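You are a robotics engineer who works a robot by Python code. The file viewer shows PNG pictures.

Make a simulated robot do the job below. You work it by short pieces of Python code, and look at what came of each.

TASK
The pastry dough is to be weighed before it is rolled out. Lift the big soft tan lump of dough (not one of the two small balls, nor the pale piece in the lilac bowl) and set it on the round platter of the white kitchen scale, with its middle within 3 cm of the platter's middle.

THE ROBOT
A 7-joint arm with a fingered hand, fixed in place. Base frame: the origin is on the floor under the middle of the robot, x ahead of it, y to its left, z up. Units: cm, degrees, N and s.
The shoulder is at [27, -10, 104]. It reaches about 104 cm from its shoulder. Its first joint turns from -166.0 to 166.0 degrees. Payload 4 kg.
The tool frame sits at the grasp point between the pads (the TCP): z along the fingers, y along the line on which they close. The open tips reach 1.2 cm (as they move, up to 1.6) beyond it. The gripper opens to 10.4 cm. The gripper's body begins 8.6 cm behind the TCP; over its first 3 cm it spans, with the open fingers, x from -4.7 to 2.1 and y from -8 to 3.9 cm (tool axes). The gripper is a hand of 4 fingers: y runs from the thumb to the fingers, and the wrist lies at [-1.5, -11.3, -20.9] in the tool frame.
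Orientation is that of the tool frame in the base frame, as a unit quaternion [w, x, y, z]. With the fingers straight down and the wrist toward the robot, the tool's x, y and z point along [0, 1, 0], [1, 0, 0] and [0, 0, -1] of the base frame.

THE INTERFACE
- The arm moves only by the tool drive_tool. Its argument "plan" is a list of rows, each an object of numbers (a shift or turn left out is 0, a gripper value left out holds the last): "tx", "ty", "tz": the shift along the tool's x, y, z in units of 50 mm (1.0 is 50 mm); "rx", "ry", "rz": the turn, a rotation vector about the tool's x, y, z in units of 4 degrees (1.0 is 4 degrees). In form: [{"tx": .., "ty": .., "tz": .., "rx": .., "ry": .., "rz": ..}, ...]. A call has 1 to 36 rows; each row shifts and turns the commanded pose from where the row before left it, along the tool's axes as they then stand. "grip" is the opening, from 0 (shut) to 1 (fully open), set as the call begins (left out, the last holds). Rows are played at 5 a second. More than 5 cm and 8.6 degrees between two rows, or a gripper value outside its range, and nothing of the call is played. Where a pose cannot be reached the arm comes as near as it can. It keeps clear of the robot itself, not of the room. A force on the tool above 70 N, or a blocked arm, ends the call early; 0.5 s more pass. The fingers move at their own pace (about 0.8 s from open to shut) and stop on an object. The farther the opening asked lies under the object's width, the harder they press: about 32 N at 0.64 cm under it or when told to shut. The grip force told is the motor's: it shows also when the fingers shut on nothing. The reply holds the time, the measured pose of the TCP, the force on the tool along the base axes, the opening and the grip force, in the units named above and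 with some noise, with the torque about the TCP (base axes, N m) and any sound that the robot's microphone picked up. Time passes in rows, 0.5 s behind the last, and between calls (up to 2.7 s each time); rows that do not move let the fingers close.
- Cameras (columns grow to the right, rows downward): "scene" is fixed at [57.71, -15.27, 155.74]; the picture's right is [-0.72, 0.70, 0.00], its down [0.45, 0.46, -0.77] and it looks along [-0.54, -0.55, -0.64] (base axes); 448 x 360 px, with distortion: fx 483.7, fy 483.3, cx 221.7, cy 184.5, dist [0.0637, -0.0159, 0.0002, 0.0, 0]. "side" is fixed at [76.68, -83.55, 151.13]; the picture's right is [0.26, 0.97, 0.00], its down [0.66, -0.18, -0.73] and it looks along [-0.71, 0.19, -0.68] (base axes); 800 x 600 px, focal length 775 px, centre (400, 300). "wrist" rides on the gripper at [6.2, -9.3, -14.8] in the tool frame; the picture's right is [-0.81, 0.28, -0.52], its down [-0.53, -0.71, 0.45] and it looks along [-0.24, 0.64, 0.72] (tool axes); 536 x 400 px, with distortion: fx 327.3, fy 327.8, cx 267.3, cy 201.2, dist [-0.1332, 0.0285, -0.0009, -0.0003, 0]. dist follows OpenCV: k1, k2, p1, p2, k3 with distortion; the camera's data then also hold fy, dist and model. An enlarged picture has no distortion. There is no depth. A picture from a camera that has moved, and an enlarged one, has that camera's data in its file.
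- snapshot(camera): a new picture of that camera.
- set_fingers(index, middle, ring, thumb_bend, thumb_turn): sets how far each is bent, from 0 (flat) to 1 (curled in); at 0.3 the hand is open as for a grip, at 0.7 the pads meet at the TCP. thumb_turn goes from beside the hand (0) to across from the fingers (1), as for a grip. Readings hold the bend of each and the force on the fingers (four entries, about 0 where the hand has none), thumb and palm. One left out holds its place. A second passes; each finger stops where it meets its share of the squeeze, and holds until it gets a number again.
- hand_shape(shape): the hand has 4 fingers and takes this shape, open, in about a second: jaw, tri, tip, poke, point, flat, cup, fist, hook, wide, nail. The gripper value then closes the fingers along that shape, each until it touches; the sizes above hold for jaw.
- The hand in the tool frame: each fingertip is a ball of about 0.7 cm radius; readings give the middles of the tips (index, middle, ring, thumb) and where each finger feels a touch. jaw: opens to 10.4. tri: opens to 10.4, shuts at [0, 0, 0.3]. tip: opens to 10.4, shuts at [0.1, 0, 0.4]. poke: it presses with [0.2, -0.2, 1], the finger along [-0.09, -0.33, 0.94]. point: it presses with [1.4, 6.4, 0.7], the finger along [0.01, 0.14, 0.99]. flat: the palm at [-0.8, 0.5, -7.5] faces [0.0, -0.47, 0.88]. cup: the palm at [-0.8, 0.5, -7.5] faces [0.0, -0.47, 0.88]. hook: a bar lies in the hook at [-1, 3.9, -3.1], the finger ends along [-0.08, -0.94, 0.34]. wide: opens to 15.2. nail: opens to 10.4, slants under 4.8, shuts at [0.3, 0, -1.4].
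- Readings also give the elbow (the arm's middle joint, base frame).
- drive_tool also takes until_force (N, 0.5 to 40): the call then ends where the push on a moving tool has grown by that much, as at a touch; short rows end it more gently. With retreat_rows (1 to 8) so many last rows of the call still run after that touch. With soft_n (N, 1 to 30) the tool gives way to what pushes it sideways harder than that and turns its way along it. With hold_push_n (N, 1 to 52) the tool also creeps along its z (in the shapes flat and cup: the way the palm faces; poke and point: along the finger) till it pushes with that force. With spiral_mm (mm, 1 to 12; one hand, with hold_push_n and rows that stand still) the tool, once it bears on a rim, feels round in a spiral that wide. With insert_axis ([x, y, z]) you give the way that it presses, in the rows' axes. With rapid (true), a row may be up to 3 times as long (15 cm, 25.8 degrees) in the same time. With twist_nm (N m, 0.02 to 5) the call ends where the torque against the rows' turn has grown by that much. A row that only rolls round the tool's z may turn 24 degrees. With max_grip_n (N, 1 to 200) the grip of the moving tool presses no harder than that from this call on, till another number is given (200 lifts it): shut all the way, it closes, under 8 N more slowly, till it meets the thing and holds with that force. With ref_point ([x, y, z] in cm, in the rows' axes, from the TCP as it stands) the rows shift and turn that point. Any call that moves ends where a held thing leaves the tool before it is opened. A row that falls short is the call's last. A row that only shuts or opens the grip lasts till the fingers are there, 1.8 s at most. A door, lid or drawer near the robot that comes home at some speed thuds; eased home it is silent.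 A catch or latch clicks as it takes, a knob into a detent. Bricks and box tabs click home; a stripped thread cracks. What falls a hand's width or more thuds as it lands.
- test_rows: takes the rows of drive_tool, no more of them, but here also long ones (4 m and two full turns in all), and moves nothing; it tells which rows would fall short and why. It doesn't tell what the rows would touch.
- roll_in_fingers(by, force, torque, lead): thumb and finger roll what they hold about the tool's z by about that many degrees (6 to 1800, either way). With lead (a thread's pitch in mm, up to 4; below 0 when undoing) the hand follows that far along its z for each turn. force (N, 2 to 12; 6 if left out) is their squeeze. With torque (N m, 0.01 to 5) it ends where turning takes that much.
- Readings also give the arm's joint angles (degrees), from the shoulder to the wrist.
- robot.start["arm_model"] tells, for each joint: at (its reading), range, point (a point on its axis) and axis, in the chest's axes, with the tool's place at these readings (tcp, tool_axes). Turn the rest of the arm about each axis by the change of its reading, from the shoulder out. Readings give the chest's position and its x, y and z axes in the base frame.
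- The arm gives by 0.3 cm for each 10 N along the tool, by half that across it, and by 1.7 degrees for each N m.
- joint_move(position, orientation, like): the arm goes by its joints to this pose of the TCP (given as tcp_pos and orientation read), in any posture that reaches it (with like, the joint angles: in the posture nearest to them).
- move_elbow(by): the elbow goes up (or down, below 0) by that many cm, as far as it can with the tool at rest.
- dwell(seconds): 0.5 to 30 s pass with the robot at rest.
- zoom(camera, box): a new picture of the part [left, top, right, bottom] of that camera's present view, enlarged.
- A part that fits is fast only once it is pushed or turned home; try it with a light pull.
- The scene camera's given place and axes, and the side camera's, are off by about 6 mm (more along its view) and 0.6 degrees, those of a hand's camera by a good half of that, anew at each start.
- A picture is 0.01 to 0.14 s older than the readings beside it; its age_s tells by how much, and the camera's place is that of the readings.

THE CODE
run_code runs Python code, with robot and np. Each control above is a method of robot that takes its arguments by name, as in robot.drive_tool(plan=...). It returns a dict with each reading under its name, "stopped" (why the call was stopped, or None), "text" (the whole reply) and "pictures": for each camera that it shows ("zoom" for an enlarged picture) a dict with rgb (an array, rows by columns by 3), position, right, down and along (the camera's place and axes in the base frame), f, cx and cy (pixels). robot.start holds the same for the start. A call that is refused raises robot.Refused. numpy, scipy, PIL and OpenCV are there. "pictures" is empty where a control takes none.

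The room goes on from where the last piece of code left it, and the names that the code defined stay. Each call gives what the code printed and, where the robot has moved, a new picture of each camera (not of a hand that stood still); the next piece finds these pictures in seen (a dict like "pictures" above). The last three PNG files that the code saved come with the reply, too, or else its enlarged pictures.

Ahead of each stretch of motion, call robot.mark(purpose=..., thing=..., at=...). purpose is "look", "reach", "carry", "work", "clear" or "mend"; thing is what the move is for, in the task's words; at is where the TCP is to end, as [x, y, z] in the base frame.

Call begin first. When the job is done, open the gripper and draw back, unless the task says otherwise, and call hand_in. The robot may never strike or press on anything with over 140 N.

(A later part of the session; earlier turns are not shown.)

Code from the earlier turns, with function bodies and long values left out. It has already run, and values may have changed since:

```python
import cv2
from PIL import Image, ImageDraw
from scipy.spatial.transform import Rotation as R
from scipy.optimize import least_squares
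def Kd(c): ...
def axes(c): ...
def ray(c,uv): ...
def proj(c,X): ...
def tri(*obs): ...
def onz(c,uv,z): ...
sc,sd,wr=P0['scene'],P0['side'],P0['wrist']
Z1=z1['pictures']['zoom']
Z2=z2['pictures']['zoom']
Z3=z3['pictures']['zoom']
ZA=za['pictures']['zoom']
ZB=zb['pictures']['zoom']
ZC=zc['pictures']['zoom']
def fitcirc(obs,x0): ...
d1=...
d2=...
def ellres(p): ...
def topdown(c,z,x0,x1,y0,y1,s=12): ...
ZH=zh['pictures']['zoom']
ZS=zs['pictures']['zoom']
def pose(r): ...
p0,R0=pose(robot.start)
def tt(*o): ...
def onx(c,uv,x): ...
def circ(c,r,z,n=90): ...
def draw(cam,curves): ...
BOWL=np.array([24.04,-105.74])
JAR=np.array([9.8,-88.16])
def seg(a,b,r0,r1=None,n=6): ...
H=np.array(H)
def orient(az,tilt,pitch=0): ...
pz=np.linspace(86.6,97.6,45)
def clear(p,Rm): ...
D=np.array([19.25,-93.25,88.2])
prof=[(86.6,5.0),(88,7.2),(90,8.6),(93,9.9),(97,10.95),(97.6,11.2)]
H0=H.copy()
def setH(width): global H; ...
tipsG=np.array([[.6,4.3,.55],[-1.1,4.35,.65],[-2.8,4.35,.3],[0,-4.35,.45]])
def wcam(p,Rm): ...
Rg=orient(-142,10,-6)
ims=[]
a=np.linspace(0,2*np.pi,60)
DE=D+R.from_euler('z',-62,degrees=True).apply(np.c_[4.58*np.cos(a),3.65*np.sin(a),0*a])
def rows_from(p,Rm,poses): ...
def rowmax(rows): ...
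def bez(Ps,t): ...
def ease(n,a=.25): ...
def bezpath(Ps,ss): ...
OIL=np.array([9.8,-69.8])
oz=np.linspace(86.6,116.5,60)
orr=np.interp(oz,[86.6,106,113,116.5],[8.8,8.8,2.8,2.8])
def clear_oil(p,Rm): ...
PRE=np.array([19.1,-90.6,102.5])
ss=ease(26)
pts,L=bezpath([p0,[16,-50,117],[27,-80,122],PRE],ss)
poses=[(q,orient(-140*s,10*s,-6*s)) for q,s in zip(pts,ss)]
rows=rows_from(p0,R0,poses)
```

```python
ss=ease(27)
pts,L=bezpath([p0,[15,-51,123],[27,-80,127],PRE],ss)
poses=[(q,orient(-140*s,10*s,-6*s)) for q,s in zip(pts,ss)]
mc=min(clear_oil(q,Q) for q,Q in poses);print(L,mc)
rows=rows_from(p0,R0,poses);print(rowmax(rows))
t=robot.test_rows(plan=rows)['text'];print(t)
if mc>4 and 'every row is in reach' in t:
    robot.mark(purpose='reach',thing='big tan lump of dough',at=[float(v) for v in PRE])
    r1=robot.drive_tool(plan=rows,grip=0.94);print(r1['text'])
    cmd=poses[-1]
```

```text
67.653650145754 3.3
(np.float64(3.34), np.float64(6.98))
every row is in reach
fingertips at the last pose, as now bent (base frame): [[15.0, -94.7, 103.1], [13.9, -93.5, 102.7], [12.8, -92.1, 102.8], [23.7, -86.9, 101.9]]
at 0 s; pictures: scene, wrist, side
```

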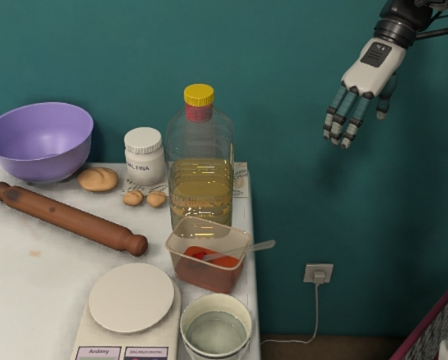

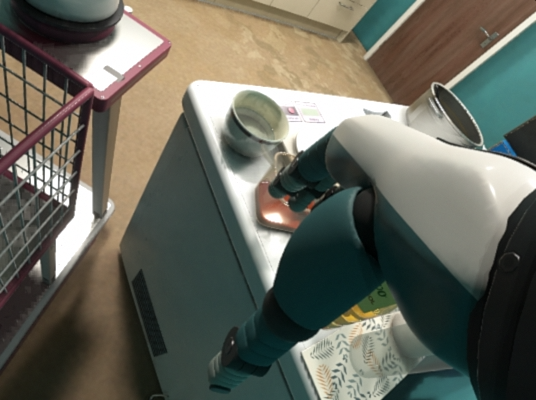

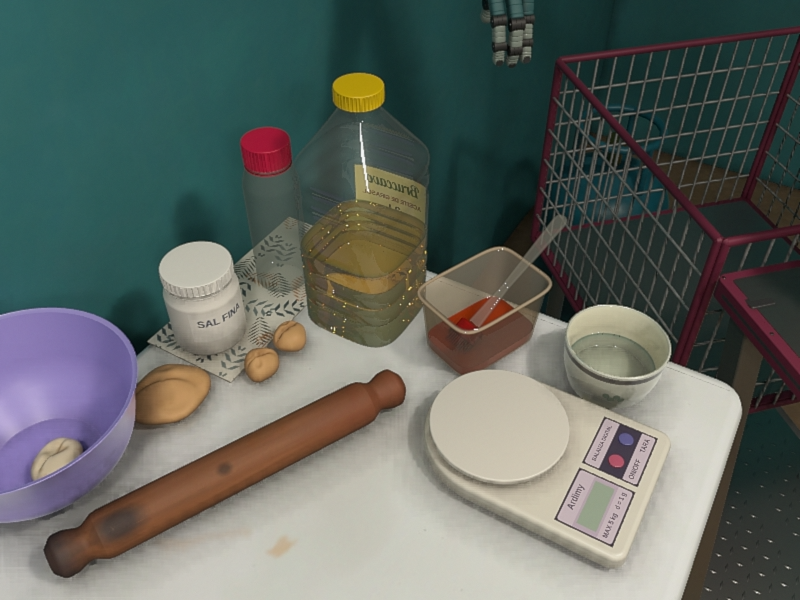

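```python
ss=ease(27)
pts,L=bezpath([p0,[20,-49,123],[29,-78,126],PRE],ss)
poses=[(q,orient(-140*s,10*s,-6*s)) for q,s in zip(pts,ss)]
mc=min(clear_oil(q,Q) for q,Q in poses);print(L,mc)
rows=rows_from(p0,R0,poses);print(rowmax(rows))
t=robot.test_rows(plan=rows)['text'];print(t)
if mc>5 and 'every row is in reach' in t:
    robot.mark(purpose='reach',thing='big tan lump of dough',at=[float(v) for v in PRE])
    r1=robot.drive_tool(plan=rows,grip=0.94);print(r1['text'])
    cmd=poses[-1]
```

```text
69.97780420749824 5.1
(np.float64(3.45), np.float64(6.98))
every row is in reach
fingertips at the last pose, as now bent (base frame): [[15.0, -94.7, 103.1], [13.9, -93.5, 102.8], [12.8, -92.1, 102.8], [23.7, -86.9, 101.9]]
time_s: 6.5
tcp_pos: [19.1, -90.56, 102.87]
orientation: [0.085, 0.9, -0.423, 0.057]
ft_force: [0.5, 0.2, 0.3]
torque: [0.03, -0.07, 0.01]
gripper_width: 9.56
gripper_force: 0.1
shape: jaw
bend: [0.32, 0.32, 0.32, 0.34, 0.98]
finger forces: [0.1, 0.0, 0.0, 0.0, 0.0, 0.0]
fingertips: [[0.67, 5.59, 0.39], [-1.08, 5.63, 0.43], [-2.79, 5.61, 0.01], [-0.03, -5.73, 0.19]]
joint angles: [71.7, 46.6, -35.8, 70.1, -1.9, 32.7, 55.5]
elbow: [35.0, -42.08, 130.75]
joints allow a turn about the tool's z of: [50.0, -120.0]
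chest position: [27.21, -0.23, 103.91]
chest axes: [[1.0, 0.0, -0.0013], [0.0, 1.0, 0.0025], [0.0013, -0.0025, 1.0]]
at 7 s; pictures: scene, wrist, side
```

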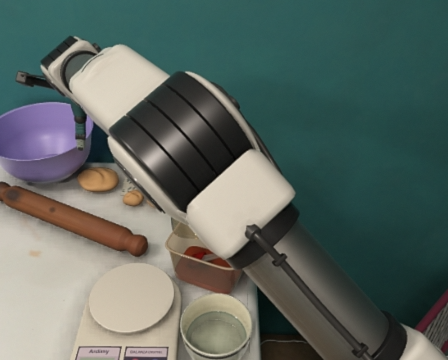

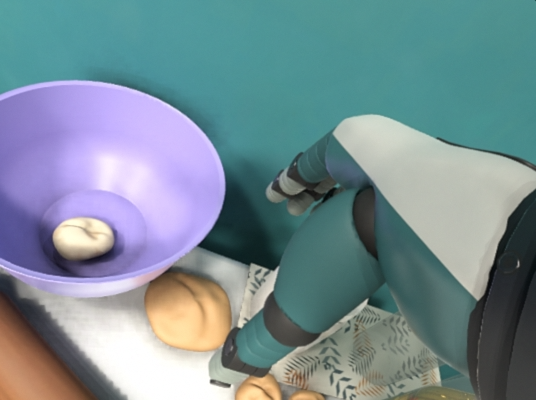

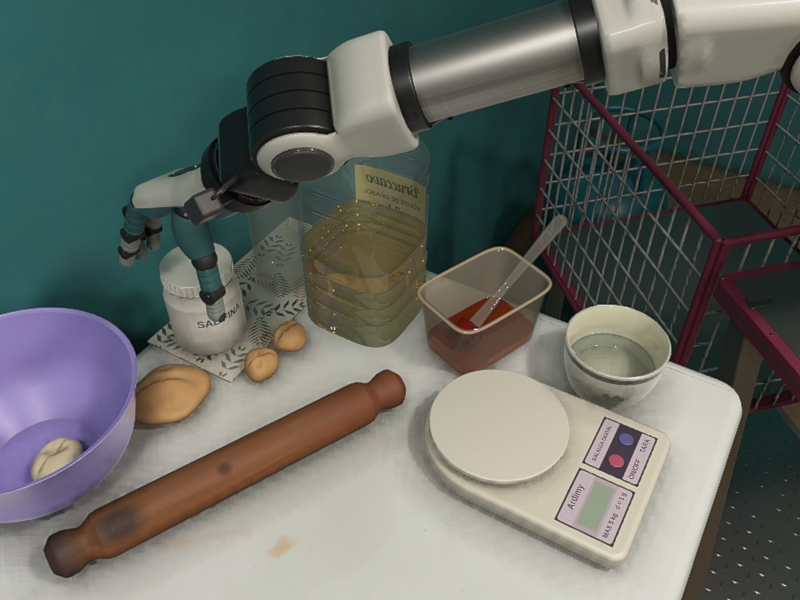

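```python
W1=seen['wrist'];p1,R1=pose(r1)
print(p1,cmd[0],np.degrees((R1.inv()*cmd[1]).as_rotvec()))
zw1=robot.zoom(camera='wrist',box=[120,230,348,400])['pictures']['zoom']
zs1=robot.zoom(camera='side',box=[90,170,330,350])['pictures']['zoom']
zc1=robot.zoom(camera='scene',box=[40,90,160,210])['pictures']['zoom']
a=np.linspace(0,2*np.pi,60)
def ov(cam,s=1):
    im=draw(cam,[DE,circ(BOWL,11.2,97.6),circ(JAR,3.9,97.35)])
    for t in r1['fingertips']:
        u=proj(cam,p1+R1.apply(t))[0];cv2.circle(im,(int(u[0]),int(u[1])),2,(255,0,0),-1)
    return cv2.resize(im,None,fx=s,fy=s,interpolation=cv2.INTER_CUBIC)
Image.fromarray(ov(zw1,2)).save('a.png');Image.fromarray(ov(zs1,1.4)).save('b.png');Image.fromarray(ov(zc1,2)).save('c.png')
print(zw1['rgb'].shape,zs1['rgb'].shape,zc1['rgb'].shape)
```

```text
[ 19.1  -90.56 102.87] [ 19.1 -90.6 102.5] [ 0.07893542 -0.07576359  0.18132734]
(396, 536, 3) (600, 800, 3) (358, 448, 3)
at 7 s; pictures: a.png, b.png, c.png
```

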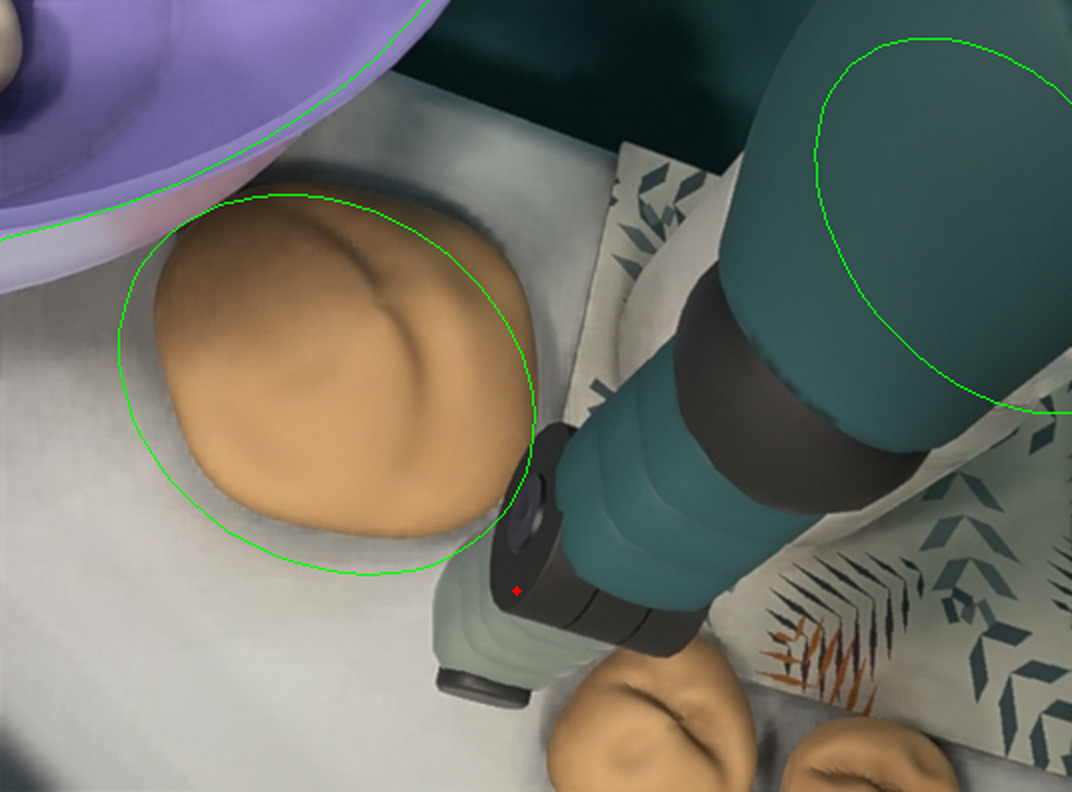

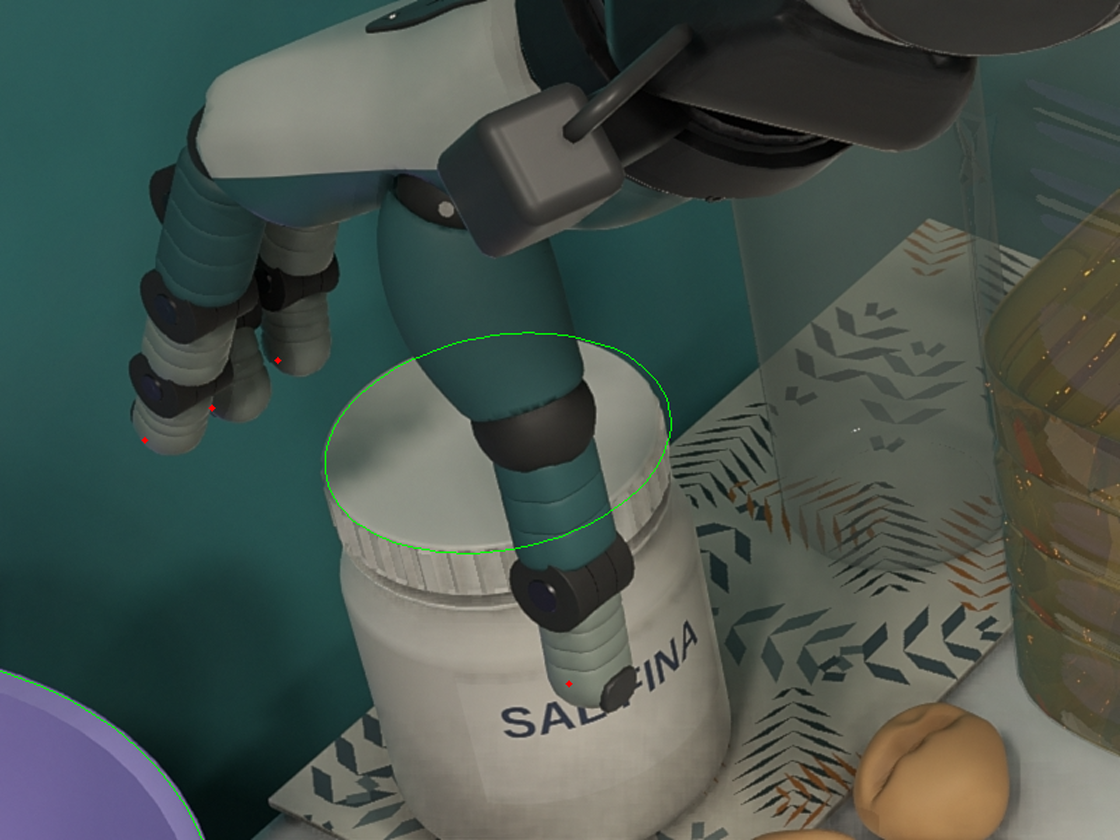

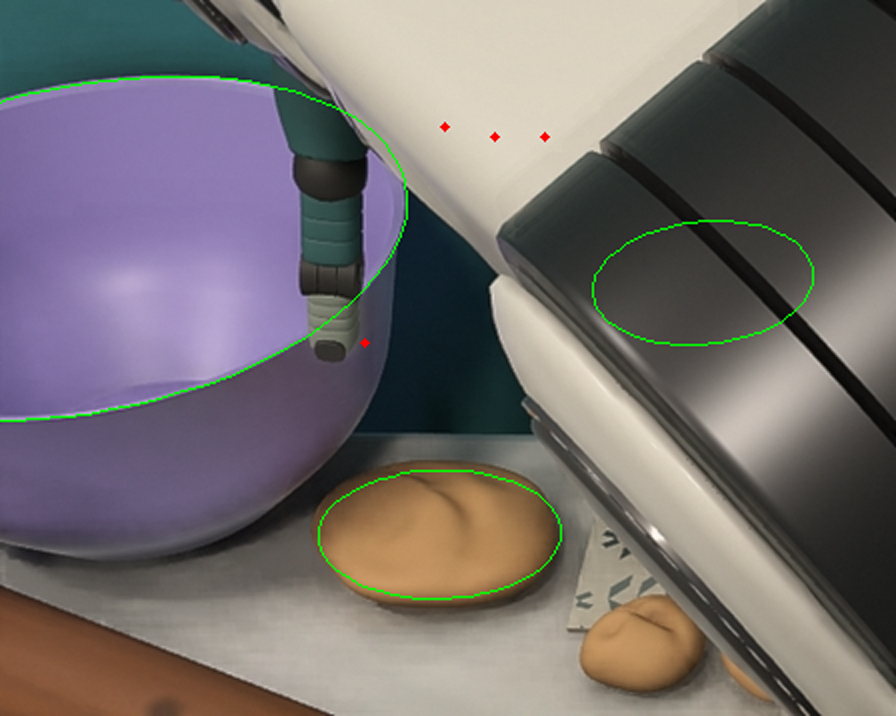

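```python
zw2=robot.zoom(camera='wrist',box=[0,60,340,314])['pictures']['zoom']
zs2=robot.zoom(camera='side',box=[140,270,320,405])['pictures']['zoom']
Image.fromarray(cv2.resize(zw2['rgb'],None,fx=2,fy=2,interpolation=cv2.INTER_CUBIC)).save('a.png')
Image.fromarray(zs2['rgb']).save('b.png')
Image.fromarray(cv2.resize(wr['rgb'][60:260,170:400],None,fx=4,fy=4,interpolation=cv2.INTER_CUBIC)).save('c.png')
```

```text
at 7 s; pictures: a.png, b.png, c.png
```

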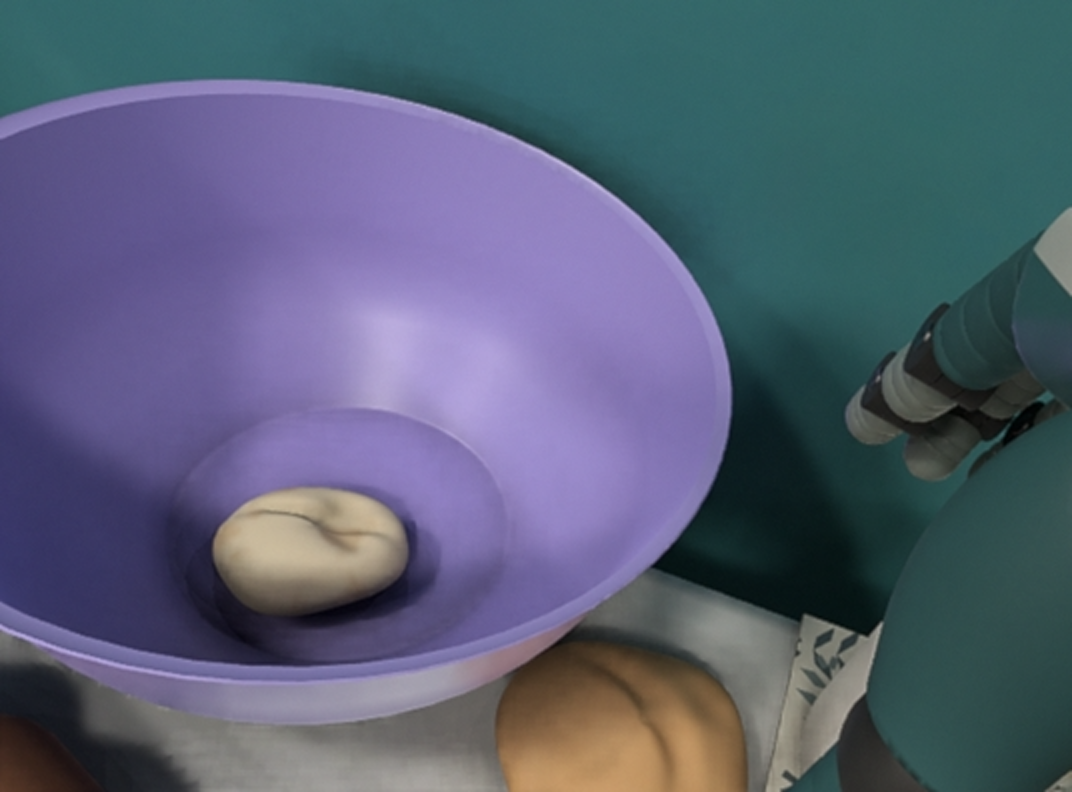

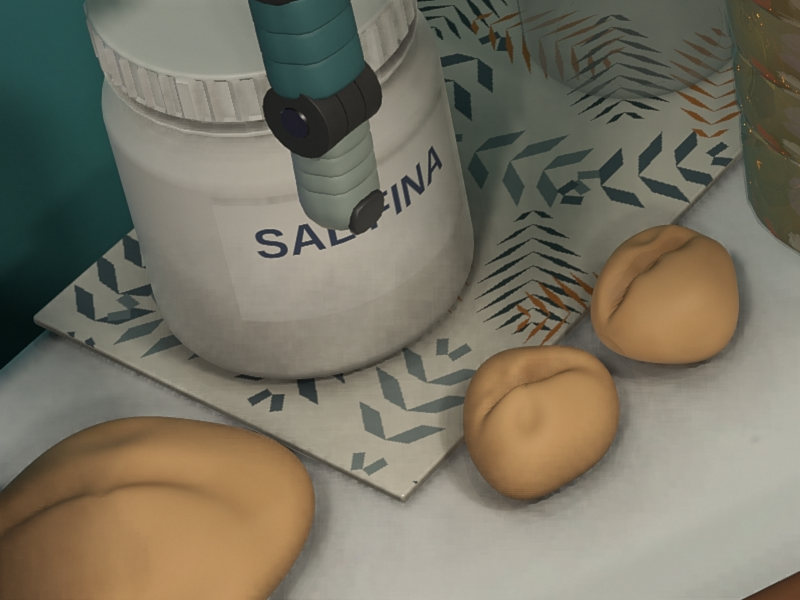

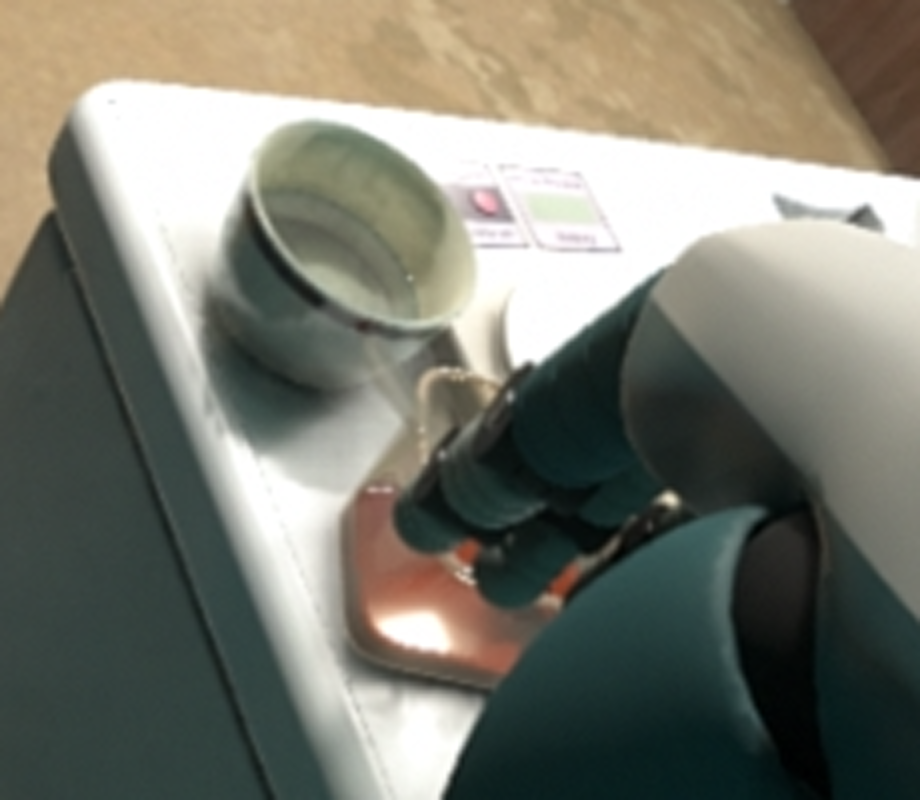

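```python
def sc_(uv,s): return ((uv[0]+.5)/s-.5,(uv[1]+.5)/s-.5)
def w0(uv): return (170+(uv[0]+.5)/4-.5,60+(uv[1]+.5)/4-.5)
def corr(c,d):
    A=axes(c);c2=dict(c)
    c2['position']=np.array(c['position'])+A.T@d[:3]
    A2=R.from_rotvec(A.T@np.radians(d[3:])).apply(A)
    c2['right'],c2['down'],c2['along']=A2
    return c2
T0=[p0+R0.apply(t) for t in robot.start['fingertips']];T1=[p1+R1.apply(t) for t in r1['fingertips']]
known=[('sd',ZS,(502,385),T0[0]),('sd',ZS,(410,412),T0[1]),('sd',ZS,(322,400),T0[2]),('sd',ZS,(240,115),T0[3]),
('sc',ZH,(209,323),T0[0]),('sc',ZH,(186,317),T0[1]),('sc',ZH,(167,303),T0[2]),('sc',ZH,(288,258),T0[3]),
('sd',zs1,sc_((168,423),1.4),T1[0]),('sd',zs1,sc_((240,392),1.4),T1[1]),('sd',zs1,sc_((298,347),1.4),T1[2]),('sd',zs1,sc_((585,676),1.4),T1[3]),
('sc',zc1,sc_((333,336),2),T1[3]),
('wr',zw2,sc_((872,417),2),T1[0]),('wr',zw2,sc_((932,453),2),T1[1]),('wr',zw1,sc_((508,600),2),T1[3])]
feats={'nfar':[('wr',zw1,sc_((622,142),2)),('sd',Z1,(272,166))],
'nnear':[('sd',Z1,(604,328)),('sc',Z2,(245,237))],
'fern':[('wr',zw1,sc_((843,553),2)),('sd',zs2,(533,211))],
'redb':[('wr',wr,w0((484,202))),('sd',Z3,(618,345))],
'lab1':[('wr',wr,w0((621,250))),('sd',Z3,(441,513)),('sc',ZA,(57,316))],
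'lab2':[('sd',Z3,(513,365)),('sc',ZA,(184,317))],
'lab3':[('wr',wr,w0((527,246))),('sd',Z3,(521,350)),('sc',ZA,(193,317))],
'lab4':[('sd',Z3,(585,219)),('sc',ZA,(320,319))],
'stain':[('sd',sd,(281,547)),('sc',sc,(35,254))],
'oil':[('sd',sd,(358,86)),('sc',sc,(199,91))],
'brush':[('sd',sd,(561,220)),('sc',sc,(271,243))],
'pinspot':[('sd',ZC,(354,392)),('sc',ZB,(129,320))],
}
circs={'bowl':([24,-105.7,97.6,11.2],[('sc',ZB,[(130,56),(60,66),(0,94),(200,70),(230,108),(210,148),(150,183),(70,198),(0,188)]),('sd',ZC,[(0,150),(80,139),(150,152),(200,187),(217,240),(200,300),(150,362),(80,408),(0,436)]),('wr',zw2,[sc_(u,2) for u in [(0,118),(230,79),(400,98),(560,158),(680,255),(732,395),(700,505),(620,590),(480,653),(300,681),(130,671),(0,627)]])]),
'plat':([33.2,-61.6,90,6.9],[('sc',ZA,[(220,69),(140,92),(87,180),(110,240),(195,275),(280,245),(341,160),(310,97)]),('sd',Z3,[(260,85),(150,115),(85,220),(130,325),(300,406),(420,360),(484,255),(420,135)])]),
'lid':([9.8,-88.2,97.4,3.9],[('sc',ZB,[(352,116),(307,143),(350,169),(397,141)]),('sd',ZC,[(310,34),(251,75),(310,105),(368,66)])])}
ix={'sc':0,'sd':1,'wr':2};fn=list(feats);cn=list(circs)
x0=np.r_[np.zeros(18),np.concatenate([tri(*[(c,u) for _,c,u in feats[k]])[0] for k in fn]),np.concatenate([circs[k][0] for k in cn])]
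def C(x,k,c): return corr(c,x[6*ix[k]:6*ix[k]+6])
def perr(c,uv,X):
    d=(np.array(X)-c['position'])@np.array(c['along']);return (proj(c,X)[0]-uv)*d/c['f']
def res(x,verbose=False):
    r=[]
    for i,(sp,sr) in enumerate([(.6,.6),(.6,.6),(.35,.35)]):
        r+=list(x[6*i:6*i+3]/(sp*np.array([.7,.7,1.1])))+list(x[6*i+3:6*i+6]/(sr*.8))
    for k,c,uv,X in known:
        e=perr(C(x,k,c),uv,X);r+=list(e/.15)
        if verbose:print(k,e.round(2))
    o=18
    for f in fn:
        for k,c,uv in feats[f]:
            e=perr(C(x,k,c),uv,x[o:o+3]);r+=list(e/(.2 if c is wr or c is sc else .1))
            if verbose:print(f,k,x[o:o+3].round(2),e.round(2))
        o+=3
    r.append((x[20]-x[23])/.05);r.append((x[20]-x[26])/.05)
    for f in cn:
        p=x[o:o+4];o+=4;es=[]
        for k,c,pts in circs[f][1]:
            cc=C(x,k,c)
            for uv in pts:
                oo,v=ray(cc,uv);X=oo+v*(p[2]-oo[2])/v[2];es.append(np.hypot(X[0]-p[0],X[1]-p[1])-p[3])
        r+=list(np.array(es)/.2)
        if verbose:print(f,p.round(2),np.abs(es).max().round(2))
    return np.array(r)
S=least_squares(res,x0,loss='soft_l1');XB=S.x;print(XB[:18].reshape(3,6).round(2));_=res(XB,True)
```

```text
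[[ 0.41 -0.06  0.76 -0.06  0.28 -0.39]
 [-0.08 -0.16  0.1  -0.25 -0.29 -0.27]
 [ 0.02 -0.27 -0.24 -0.15  0.2  -0.08]]
sd [-0.11 -0.01]
sd [-0.03 -0.06]
sd [-0.09 -0.09]
sd [0.1  0.07]
sc [-0.11  0.02]
sc [ 0.04 -0.05]
sc [ 0.15 -0.1 ]
sc [-0.06  0.2 ]
sd [0.01 0.06]
sd [-0.09  0.04]
sd [0.07 0.01]
sd [ 0.11 -0.07]
sc [-0.05 -0.07]
wr [-0.03 -0.07]
wr [-0.12 -0.03]
wr [0.06 0.  ]
nfar wr [  7.89 -96.29  85.14] [-0.04 -0.06]
nfar sd [  7.89 -96.29  85.14] [ 0.06 -0.01]
nnear sd [ 16.62 -87.52  85.14] [-0.01 -0.03]
nnear sc [ 16.62 -87.52  85.14] [-0.01  0.03]
fern wr [  7.33 -83.28  85.15] [1.58 0.05]
fern sd [  7.33 -83.28  85.15] [-0.17  0.13]
redb wr [ 38.84 -51.92  87.88] [-0.02 -0.03]
redb sd [ 38.84 -51.92  87.88] [-0.01  0.  ]
lab1 wr [ 43.23 -60.23  87.75] [-0.01  0.09]
lab1 sd [ 43.23 -60.23  87.75] [ 0.02 -0.01]
lab1 sc [ 43.23 -60.23  87.75] [-0.02 -0.  ]
lab2 sd [ 38.55 -55.64  87.69] [-0.01 -0.02]
lab2 sc [ 38.55 -55.64  87.69] [-0.01  0.02]
lab3 wr [ 38.21 -55.2   87.86] [0.23 0.02]
lab3 sd [ 38.21 -55.2   87.86] [0.01 0.03]
lab3 sc [ 38.21 -55.2   87.86] [0.05 0.  ]
lab4 sd [ 33.58 -50.61  87.85] [0.01 0.03]
lab4 sc [ 33.58 -50.61  87.85] [ 0.01 -0.03]
stain sd [ 38.04 -85.    84.96] [0.01 0.01]
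stain sc [ 38.04 -85.    84.96] [ 0.02 -0.05]
oil sd [  8.54 -70.08 114.77] [-0.   -0.01]
oil sc [  8.54 -70.08 114.77] [-0.    0.02]
brush sd [ 13.17 -48.21  97.68] [-0.   -0.01]
brush sc [ 13.17 -48.21  97.68] [-0.01  0.03]
pinspot sd [ 31.3  -88.92  89.52] [0.02 0.04]
pinspot sc [ 31.3  -88.92  89.52] [ 0.02 -0.04]
bowl [  22.71 -106.66   96.     11.36] 0.17
plat [ 32.1  -61.68  88.91   6.96] 0.22
lid [  8.29 -88.86  95.92   3.96] 0.17
at 7 s; pictures: none, as the robot has not moved
```

```python
feats['fern']=[('wr',zw1,sc_((800,706),2)),('sd',zs2,(515,336))]
f_save=feats.pop('fern');fn=list(feats)
x0=np.r_[np.zeros(18),np.concatenate([tri(*[(c,u) for _,c,u in feats[k]])[0] for k in fn]),np.concatenate([circs[k][0] for k in cn])]
_res=res
def res2(x):
    r=list(_res(x));n=len(r)-sum(len(p) for f in cn for _,_,p in circs[f][1])
    r[n-1]=(x[20]-0.2-x[18+3*fn.index('stain')+2])/.15
    return np.array(r)
S=least_squares(res2,x0,loss='soft_l1');XB=S.x;print(XB[:18].reshape(3,6).round(2))
for i,f in enumerate(fn):print(f,XB[18+3*i:21+3*i].round(2))
o=18+3*len(fn);cov=np.linalg.inv(S.jac.T@S.jac)
for i,f in enumerate(cn):print(f,XB[o+4*i:o+4*i+4].round(2),np.sqrt(np.diag(cov))[o+4*i:o+4*i+4].round(2))
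ZT=XB[18+3*fn.index('stain')+2]
d3=[sc_(u,2) for u in [(178,230),(160,275),(154,320),(165,385),(190,455),(225,497),(280,522),(350,534),(420,537),(470,522),(503,495),(535,400),(536,345),(520,275),(485,235),(430,206),(360,189),(300,183),(250,188)]]
cams=[(C(XB,'sd',Z1),d1),(C(XB,'sc',Z2),d2),(C(XB,'wr',zw1),d3)]
def ellres(p):
    c=p[:3];Rm=R.from_euler('z',p[6]).as_matrix();S_=np.diag(1/p[3:6])@Rm.T
    r=[]
    for cam,pts in cams:
        for uv in pts:
            o,v=ray(cam,uv);o2=S_@(o-c);v2=S_@v;v2/=np.linalg.norm(v2)
            r.append((np.linalg.norm(np.cross(o2,v2))-1)*3)
    r.append((p[2]-p[5]-(ZT-.2))*1)
    return r
s=least_squares(ellres,[18,-94,86.7,4.5,3.5,1.8,-1]);print(s.x.round(2),np.degrees(s.x[6]),np.abs(s.fun).max())
EL=s.x
ims=[topdown(C(XB,k,c),EL[2],8,28,-104,-84,26) for k,c in (('wr',zw1),('sd',Z1),('sc',Z2))]
Image.fromarray(np.hstack(ims)).save('a.png')
```

```text
[[ 0.43 -0.05  0.79 -0.05  0.28 -0.41]
 [-0.14 -0.15  0.13 -0.24 -0.24 -0.28]
 [ 0.01 -0.2  -0.08 -0.05  0.14  0.06]]
nfar [  7.92 -96.3   85.16]
nnear [ 16.62 -87.49  85.16]
redb [ 38.8  -51.89  87.86]
lab1 [ 43.2  -60.21  87.73]
lab2 [ 38.52 -55.63  87.69]
lab3 [ 38.18 -55.18  87.85]
lab4 [ 33.56 -50.59  87.86]
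stain [ 38.01 -84.99  84.96]
oil [  8.53 -70.07 114.76]
brush [ 13.16 -48.2   97.69]
pinspot [ 31.28 -88.9   89.52]
bowl [  22.68 -106.67   95.98   11.36] [0.16 0.17 0.18 0.08]
plat [ 32.07 -61.67  88.91   6.96] [0.16 0.12 0.2  0.07]
lid [  8.29 -88.84  95.93   3.95] [0.24 0.17 0.22 0.08]
[ 17.83 -94.02  86.52   4.64   3.85   1.71  -1.06] -60.595694621146 0.20666164476267035
at 7 s; pictures: a.png
```

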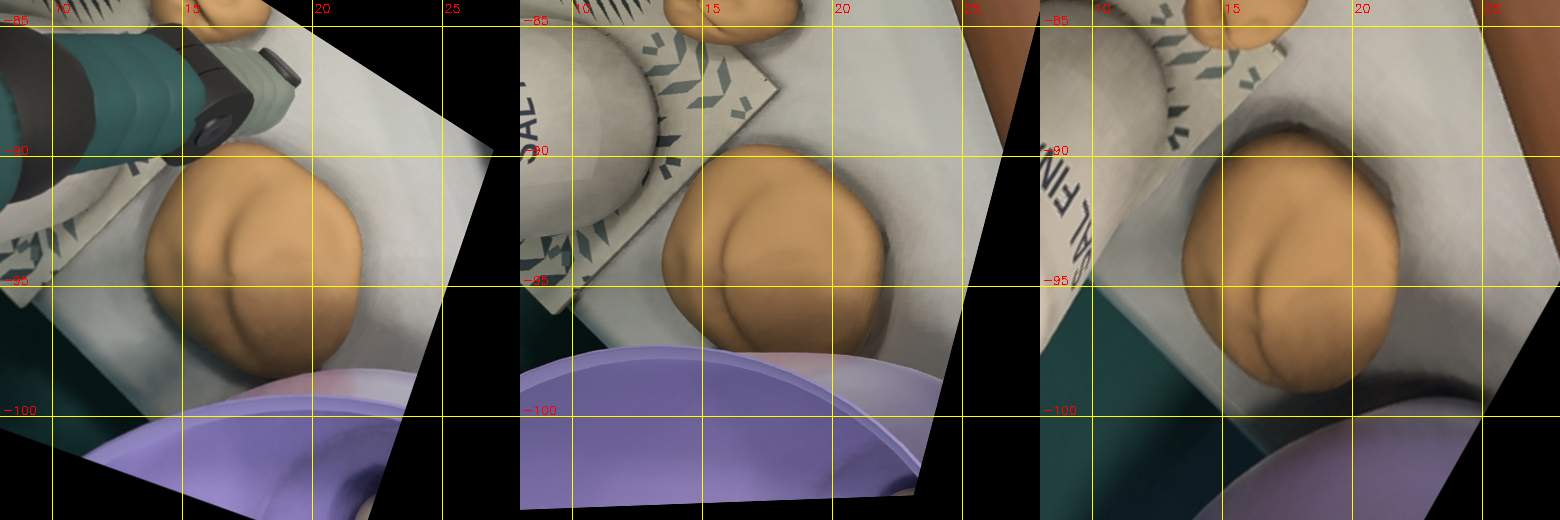

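```python
cZS,cZH=C(XB,'sd',ZS),C(XB,'sc',ZH)
for n,a_,b_ in [('ring pip',(326,140),(177,246)),('mid pip',(445,162),(195,266)),('idx pip',(510,130),(233,272)),('ring dip',(328,312),(168,284)),('mid dip',(432,340),(186,303)),('idx dip',(505,288),(217,304))]:
    print(n,tt((cZS,a_),(cZH,b_)))
print(onx(cZH,(257,208),1.2),onx(cZH,(228,198),-1.1),onx(cZH,(207,186),-3.4))
def spheres(cam,p,Rm,s=1):
    im=cv2.resize(np.ascontiguousarray(cam['rgb']),None,fx=s,fy=s,interpolation=cv2.INTER_CUBIC);Wp=p+Rm.apply(H[:,:3])
    for X,r_ in zip(Wp,H[:,3]):
        d=(X-cam['position'])@cam['along'];u=proj(cam,X)[0]*s
        cv2.circle(im,(int(u[0]),int(u[1])),int(r_*cam['f']/d*s),(0,255,0),1)
    return im
setH(9.6);Image.fromarray(spheres(C(XB,'sd',zs1),p1,R1,1.3)).save('a.png')
setH(10.4);Image.fromarray(spheres(cZH,p0,R0,2.4)).save('b.png')
```

```text
ring pip (array([-3.02,  5.77, -4.64]), [0.03, 0.03])
mid pip (array([-1.  ,  6.27, -4.17]), [0.04, 0.04])
idx pip (array([ 0.97,  4.35, -3.73]), [0.02, 0.02])
ring dip (array([-2.9 ,  6.29, -1.76]), [0.02, 0.02])
mid dip (array([-1.02,  6.53, -1.12]), [0.02, 0.02])
idx dip (array([ 0.77,  5.32, -1.33]), [0.01, 0.01])
[ 1.2   3.35 -8.51] [-1.1   3.38 -8.37] [-3.4   2.5  -8.09]
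at 7 s; pictures: a.png, b.png
```

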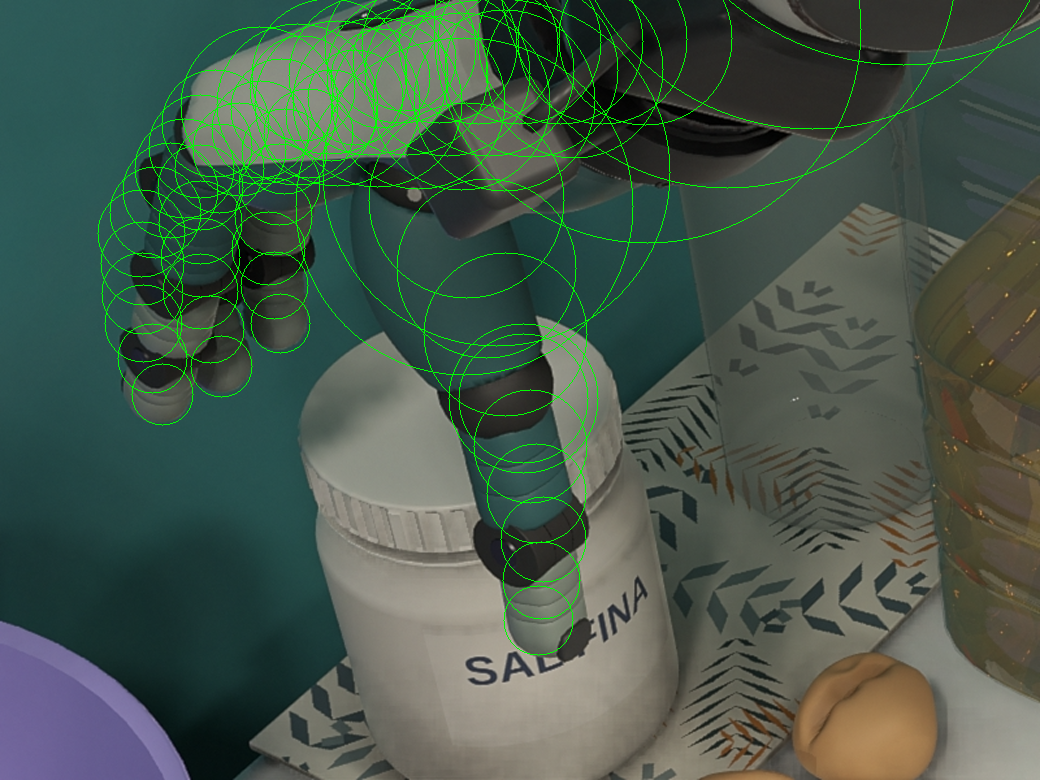

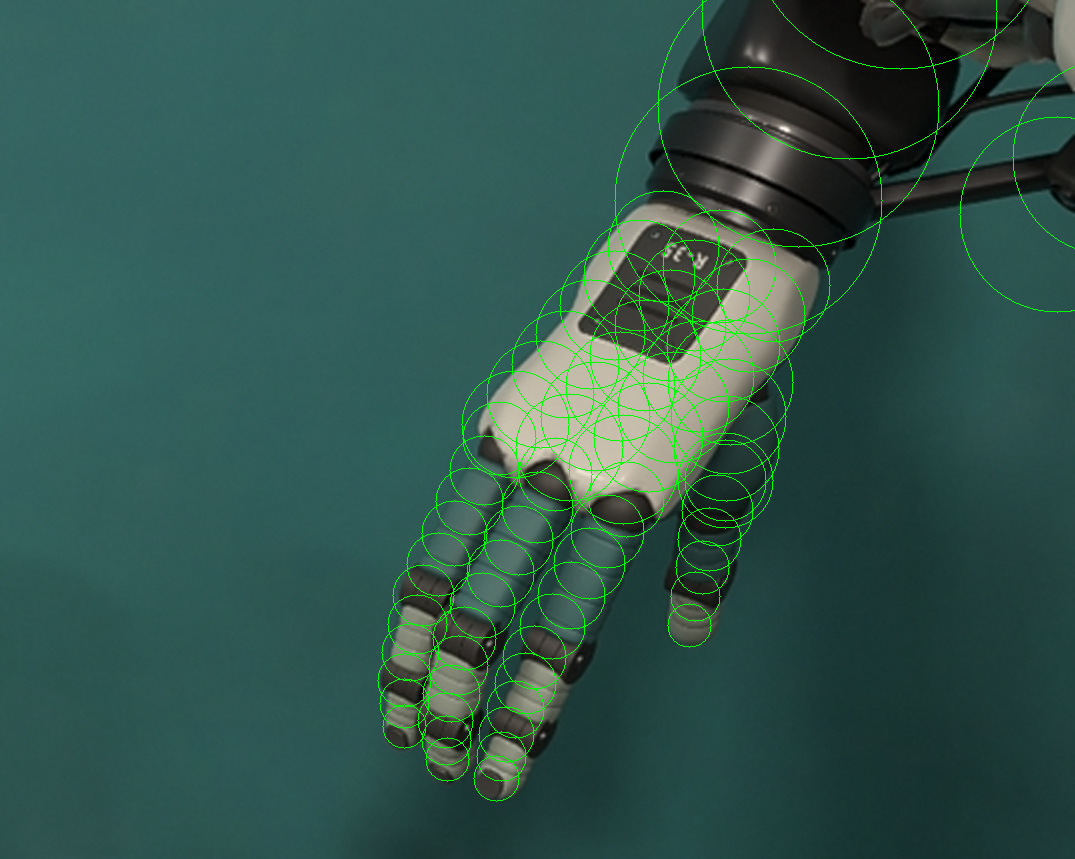

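```python
Hn=[]
for tip,dip,pip,mcp in [([.65,5.6,.35],[.78,5.25,-1.35],[.97,4.35,-3.75],[1.1,2.6,-8.1]),([-1.1,5.65,.43],[-1.05,6.25,-1.1],[-1.05,6.1,-4.1],[-1.1,2.8,-8.1]),([-2.8,5.6,0],[-2.9,6.05,-1.75],[-3,5.6,-4.6],[-3.3,2.2,-8.0])]:
    Hn+=seg(tip,dip,.7,.85,3)+seg(dip,pip,.85,.95,4)+seg(pip,mcp,.95,1.05,6)
Hn+=seg([0,-5.7,.2],[0,-5.6,-2],.75,.9,3)+seg([0,-5.6,-2],[.1,-4.8,-5.2],.9,1.1,4)+seg([.1,-4.8,-5.2],[.3,-3.2,-9],1.3,1.7,4)
for x in (.7,-1.2,-3.1):
    Hn+=seg([x,2.0,-8.7],[x,-4.5,-12.3],1.45,1.6,7)
Hn+=seg([-1.5,-6,-13.8],[-1.5,-11.3,-20.9],4,4.5,4)+[[6.2,-9.3,-14.8,2.8],[6.7,-10.5,-16.3,2.8]]
H=np.array(Hn)
BOWL=np.array([22.68,-106.67]);JAR=np.array([8.29,-88.84]);ZT=84.95
prof=[(ZT,5.1),(ZT+1.4,7.3),(ZT+3.4,8.7),(ZT+6.4,10.0),(ZT+10.4,11.1),(96.0,11.4)]
pz=np.linspace(ZT,96,45);pr=np.interp(pz,[p[0] for p in prof],[p[1] for p in prof])
def clear(p,Rm):
    W=p+Rm.apply(H[:,:3]);r=H[:,3]
    rho=np.hypot(*(W[:,:2]-BOWL).T)
    db=np.sqrt(np.maximum(rho[:,None]-pr,0)**2+(W[:,2:3]-pz)**2).min(1)-r
    rj=np.hypot(*(W[:,:2]-JAR).T)
    dj=np.minimum(np.hypot(np.maximum(rj-4.35,0),np.maximum(W[:,2]-93,0)),np.hypot(np.maximum(rj-3.95,0),np.maximum(W[:,2]-95.95,0)))-r
    A=np.array([24.1,-71.1,87.6]);B=np.array([33.8,-102.8,87.6]);t=np.clip((W-A)@(B-A)/((B-A)@(B-A)),0,1)
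    dp=np.linalg.norm(W-A-t[:,None]*(B-A),axis=1)-2.6-r
    return np.round([db.min(),dj.min(),dp.min(),(W[:,2]-r).min()-ZT],2)
D=np.array([17.75,-93.95,86.55])
for az in (-134,-138):
  for tilt in (7,10):
    for pitch in (-3,-6):
      Rm=orient(az,tilt,pitch);hz=Rm.apply(tipsG)[:,2];zt=ZT+1.0-hz.min()
      for ox in (-.3,0,.3):
        p=np.r_[D[:2],zt]+orient(az,0).apply([ox,0,0])
        cl=np.array([clear(p-b*Rm.apply([0,0,1]),Rm) for b in np.arange(0,15,1.)]).min(0)
        print(az,tilt,pitch,ox,p.round(2),cl,(zt+hz).round(1))
```

```text
-134 7 -3 -0.3 [ 17.53 -93.74  86.62] [0.64 0.55 4.55 0.43] [86.4 86.1 86.2 86. ]
-134 7 -3 0 [ 17.75 -93.95  86.62] [0.35 0.84 4.4  0.43] [86.4 86.1 86.2 86. ]
-134 7 -3 0.3 [ 17.97 -94.16  86.62] [0.07 1.14 4.26 0.43] [86.4 86.1 86.2 86. ]
-134 7 -6 -0.3 [ 17.53 -93.74  86.85] [0.69 0.71 4.46 0.36] [86.8 86.5 86.7 86. ]
-134 7 -6 0 [ 17.75 -93.95  86.85] [0.4  0.99 4.31 0.36] [86.8 86.5 86.7 86. ]
-134 7 -6 0.3 [ 17.97 -94.16  86.85] [0.1  1.28 4.17 0.36] [86.8 86.5 86.7 86. ]
-134 10 -3 -0.3 [ 17.53 -93.74  86.62] [1.1  0.08 4.56 0.43] [86.4 86.  86.1 86. ]
-134 10 -3 0 [ 17.75 -93.95  86.62] [0.81 0.38 4.42 0.43] [86.4 86.  86.1 86. ]
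-134 10 -3 0.3 [ 17.97 -94.16  86.62] [0.52 0.65 4.27 0.43] [86.4 86.  86.1 86. ]
-134 10 -6 -0.3 [ 17.53 -93.74  86.84] [1.16 0.23 4.49 0.36] [86.8 86.5 86.5 86. ]
-134 10 -6 0 [ 17.75 -93.95  86.84] [0.87 0.51 4.35 0.36] [86.8 86.5 86.5 86. ]
-134 10 -6 0.3 [ 17.97 -94.16  86.84] [0.57 0.8  4.2  0.36] [86.8 86.5 86.5 86. ]
-138 7 -3 -0.3 [ 17.55 -93.73  86.62] [0.9  0.49 4.34 0.43] [86.4 86.1 86.2 86. ]
-138 7 -3 0 [ 17.75 -93.95  86.62] [0.61 0.79 4.22 0.43] [86.4 86.1 86.2 86. ]
-138 7 -3 0.3 [ 17.95 -94.17  86.62] [0.32 1.09 4.09 0.43] [86.4 86.1 86.2 86. ]
-138 7 -6 -0.3 [ 17.55 -93.73  86.85] [0.91 0.56 4.25 0.36] [86.8 86.5 86.7 86. ]
-138 7 -6 0 [ 17.75 -93.95  86.85] [0.61 0.85 4.12 0.36] [86.8 86.5 86.7 86. ]
-138 7 -6 0.3 [ 17.95 -94.17  86.85] [0.32 1.14 3.99 0.36] [86.8 86.5 86.7 86. ]
-138 10 -3 -0.3 [ 17.55 -93.73  86.62] [1.35 0.06 4.36 0.43] [86.4 86.  86.1 86. ]
-138 10 -3 0 [ 17.75 -93.95  86.62] [1.07 0.36 4.23 0.43] [86.4 86.  86.1 86. ]
-138 10 -3 0.3 [ 17.95 -94.17  86.62] [0.78 0.64 4.1  0.43] [86.4 86.  86.1 86. ]
-138 10 -6 -0.3 [ 17.55 -93.73  86.84] [1.37 0.13 4.27 0.36] [86.8 86.5 86.5 86. ]
-138 10 -6 0 [ 17.75 -93.95  86.84] [1.07 0.42 4.15 0.36] [86.8 86.5 86.5 86. ]
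-138 10 -6 0.3 [ 17.95 -94.17  86.84] [0.78 0.72 4.02 0.36] [86.8 86.5 86.5 86. ]
at 7 s; pictures: none, as the robot has not moved
```

```python
Rg=orient(-137,8,-5);G=np.array([17.75,-93.95,86.75]);zg=Rg.apply([0,0,1])
from scipy.spatial.transform import Slerp
sl=Slerp([0,1],R.concatenate([R1,Rg]))
b0=(p1[2]-G[2])/-zg[2];b1=4.0
lat=p1-(G-b0*zg);poses=[]
for s in ease(11,.3):
    b=b0+(b1-b0)*s;u=min(1,(b0-b)/5.5);u=u*u*(3-2*u)
    poses.append((G-b*zg+lat*(1-u),sl(u)))
for q,Q in poses:print(q.round(2),clear(q,Q))
rows=rows_from(p1,R1,poses);t=robot.test_rows(plan=rows)['text'];print(rowmax(rows),t)
if 'every row is in reach' in t and min(clear(q,Q)[:3].min() for q,Q in poses)>.5:
    robot.mark(purpose='reach',thing='big tan lump of dough',at=[float(v) for v in G])
    r2=robot.drive_tool(plan=rows);print(r2['text'])
```

```text
[ 19.1  -90.6  102.63] [ 6.8   6.3  11.82 16.14]
[ 18.98 -90.78 101.92] [ 6.09  5.61 11.22 15.43]
[ 18.53 -91.17 100.72] [ 4.91  4.47 10.39 14.26]
[ 17.8  -91.75  99.15] [ 3.42  3.04  9.5  12.73]
[ 17.41 -92.18  97.57] [ 2.12  1.93  8.54 11.18]
[ 17.46 -92.44  96.  ] [1.26 1.55 7.38 9.61]
[ 17.51 -92.7   94.42] [1.01 1.4  6.33 8.03]
[ 17.56 -92.96  92.84] [0.85 1.21 5.44 6.46]
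[ 17.6  -93.15  91.65] [0.71 1.01 4.91 5.26]
[ 17.62 -93.27  90.93] [0.72 0.87 4.65 4.55]
[ 17.63 -93.31  90.7 ] [0.7  0.82 4.58 4.31]
(np.float64(1.83), np.float64(1.59)) every row is in reach
fingertips at the last pose, as now bent (base frame): [[13.9, -97.5, 90.7], [12.8, -96.3, 90.5], [11.6, -95.0, 90.6], [21.9, -89.5, 89.9]]
time_s: 9.0
tcp_pos: [17.63, -93.14, 90.49]
orientation: [0.066, 0.912, -0.403, 0.047]
ft_force: [0.7, 0.4, 0.2]
torque: [0.01, 0.01, -0.03]
gripper_width: 9.56
gripper_force: 0.1
shape: jaw
bend: [0.32, 0.32, 0.32, 0.34, 0.98]
finger forces: [0.0, 0.0, 0.0, 0.1, 0.0, 0.0]
fingertips: [[0.67, 5.59, 0.39], [-1.08, 5.63, 0.43], [-2.79, 5.61, 0.01], [-0.03, -5.73, 0.19]]
joint angles: [76.0, 57.5, -32.4, 66.8, 0.2, 25.9, 53.8]
elbow: [34.03, -47.15, 123.95]
joints allow a turn about the tool's z of: [50.0, -110.0]
chest position: [27.21, -0.26, 103.91]
chest axes: [[1.0, 0.0, -0.0013], [0.0, 1.0, 0.0027], [0.0013, -0.0027, 1.0]]
at 9 s; pictures: scene, wrist, side
```

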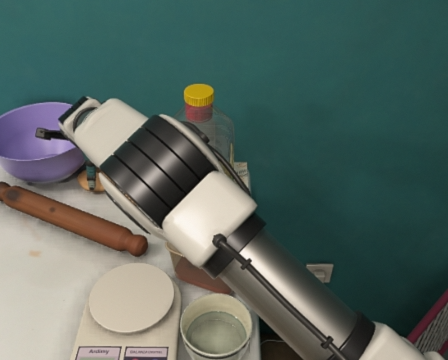

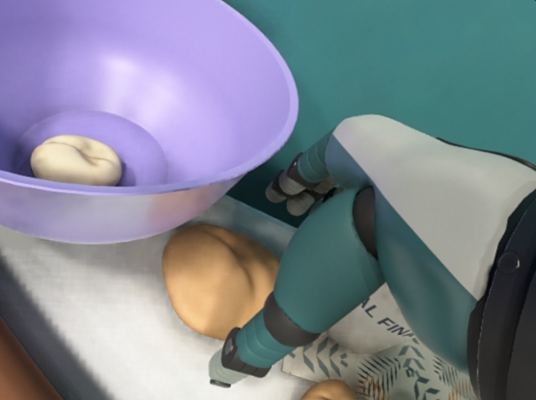

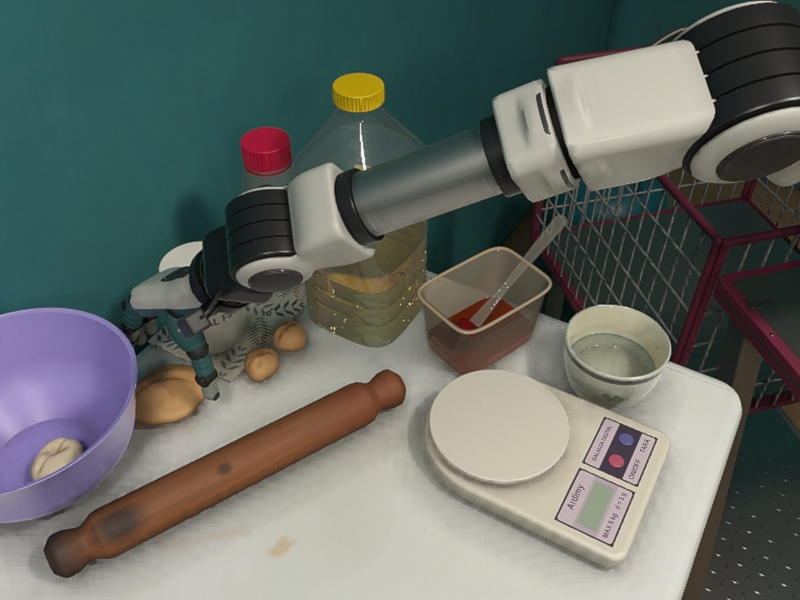

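```python
p2,R2=pose(r2);W2=seen['wrist']
a=np.linspace(0,2*np.pi,60);DE=EL[:3]+R.from_euler('z',EL[6]).apply(np.c_[EL[3]*np.cos(a),EL[4]*np.sin(a),0*a])
zw3=robot.zoom(camera='wrist',box=[100,130,440,384])['pictures']['zoom']
zs3=robot.zoom(camera='side',box=[90,240,320,430])['pictures']['zoom']
c=C(XB,'wr',zw3);im=draw(c,[DE,circ(BOWL,11.36,95.98)])
for t in r2['fingertips']:
    u=proj(c,G+Rg.apply(t))[0];cv2.circle(im,(int(u[0]),int(u[1])),3,(255,0,0),-1)
u=proj(c,[16.62,-87.49,85.16])[0];cv2.circle(im,(int(u[0]),int(u[1])),2,(0,0,255),-1)
Image.fromarray(cv2.resize(im,None,fx=2,fy=2,interpolation=cv2.INTER_CUBIC)).save('a.png')
Image.fromarray(zs3['rgb']).save('b.png')
Image.fromarray(topdown(C(XB,'wr',W2),EL[2],8,28,-104,-84,30)).save('c.png')
```

```text
at 9 s; pictures: a.png, b.png, c.png
```

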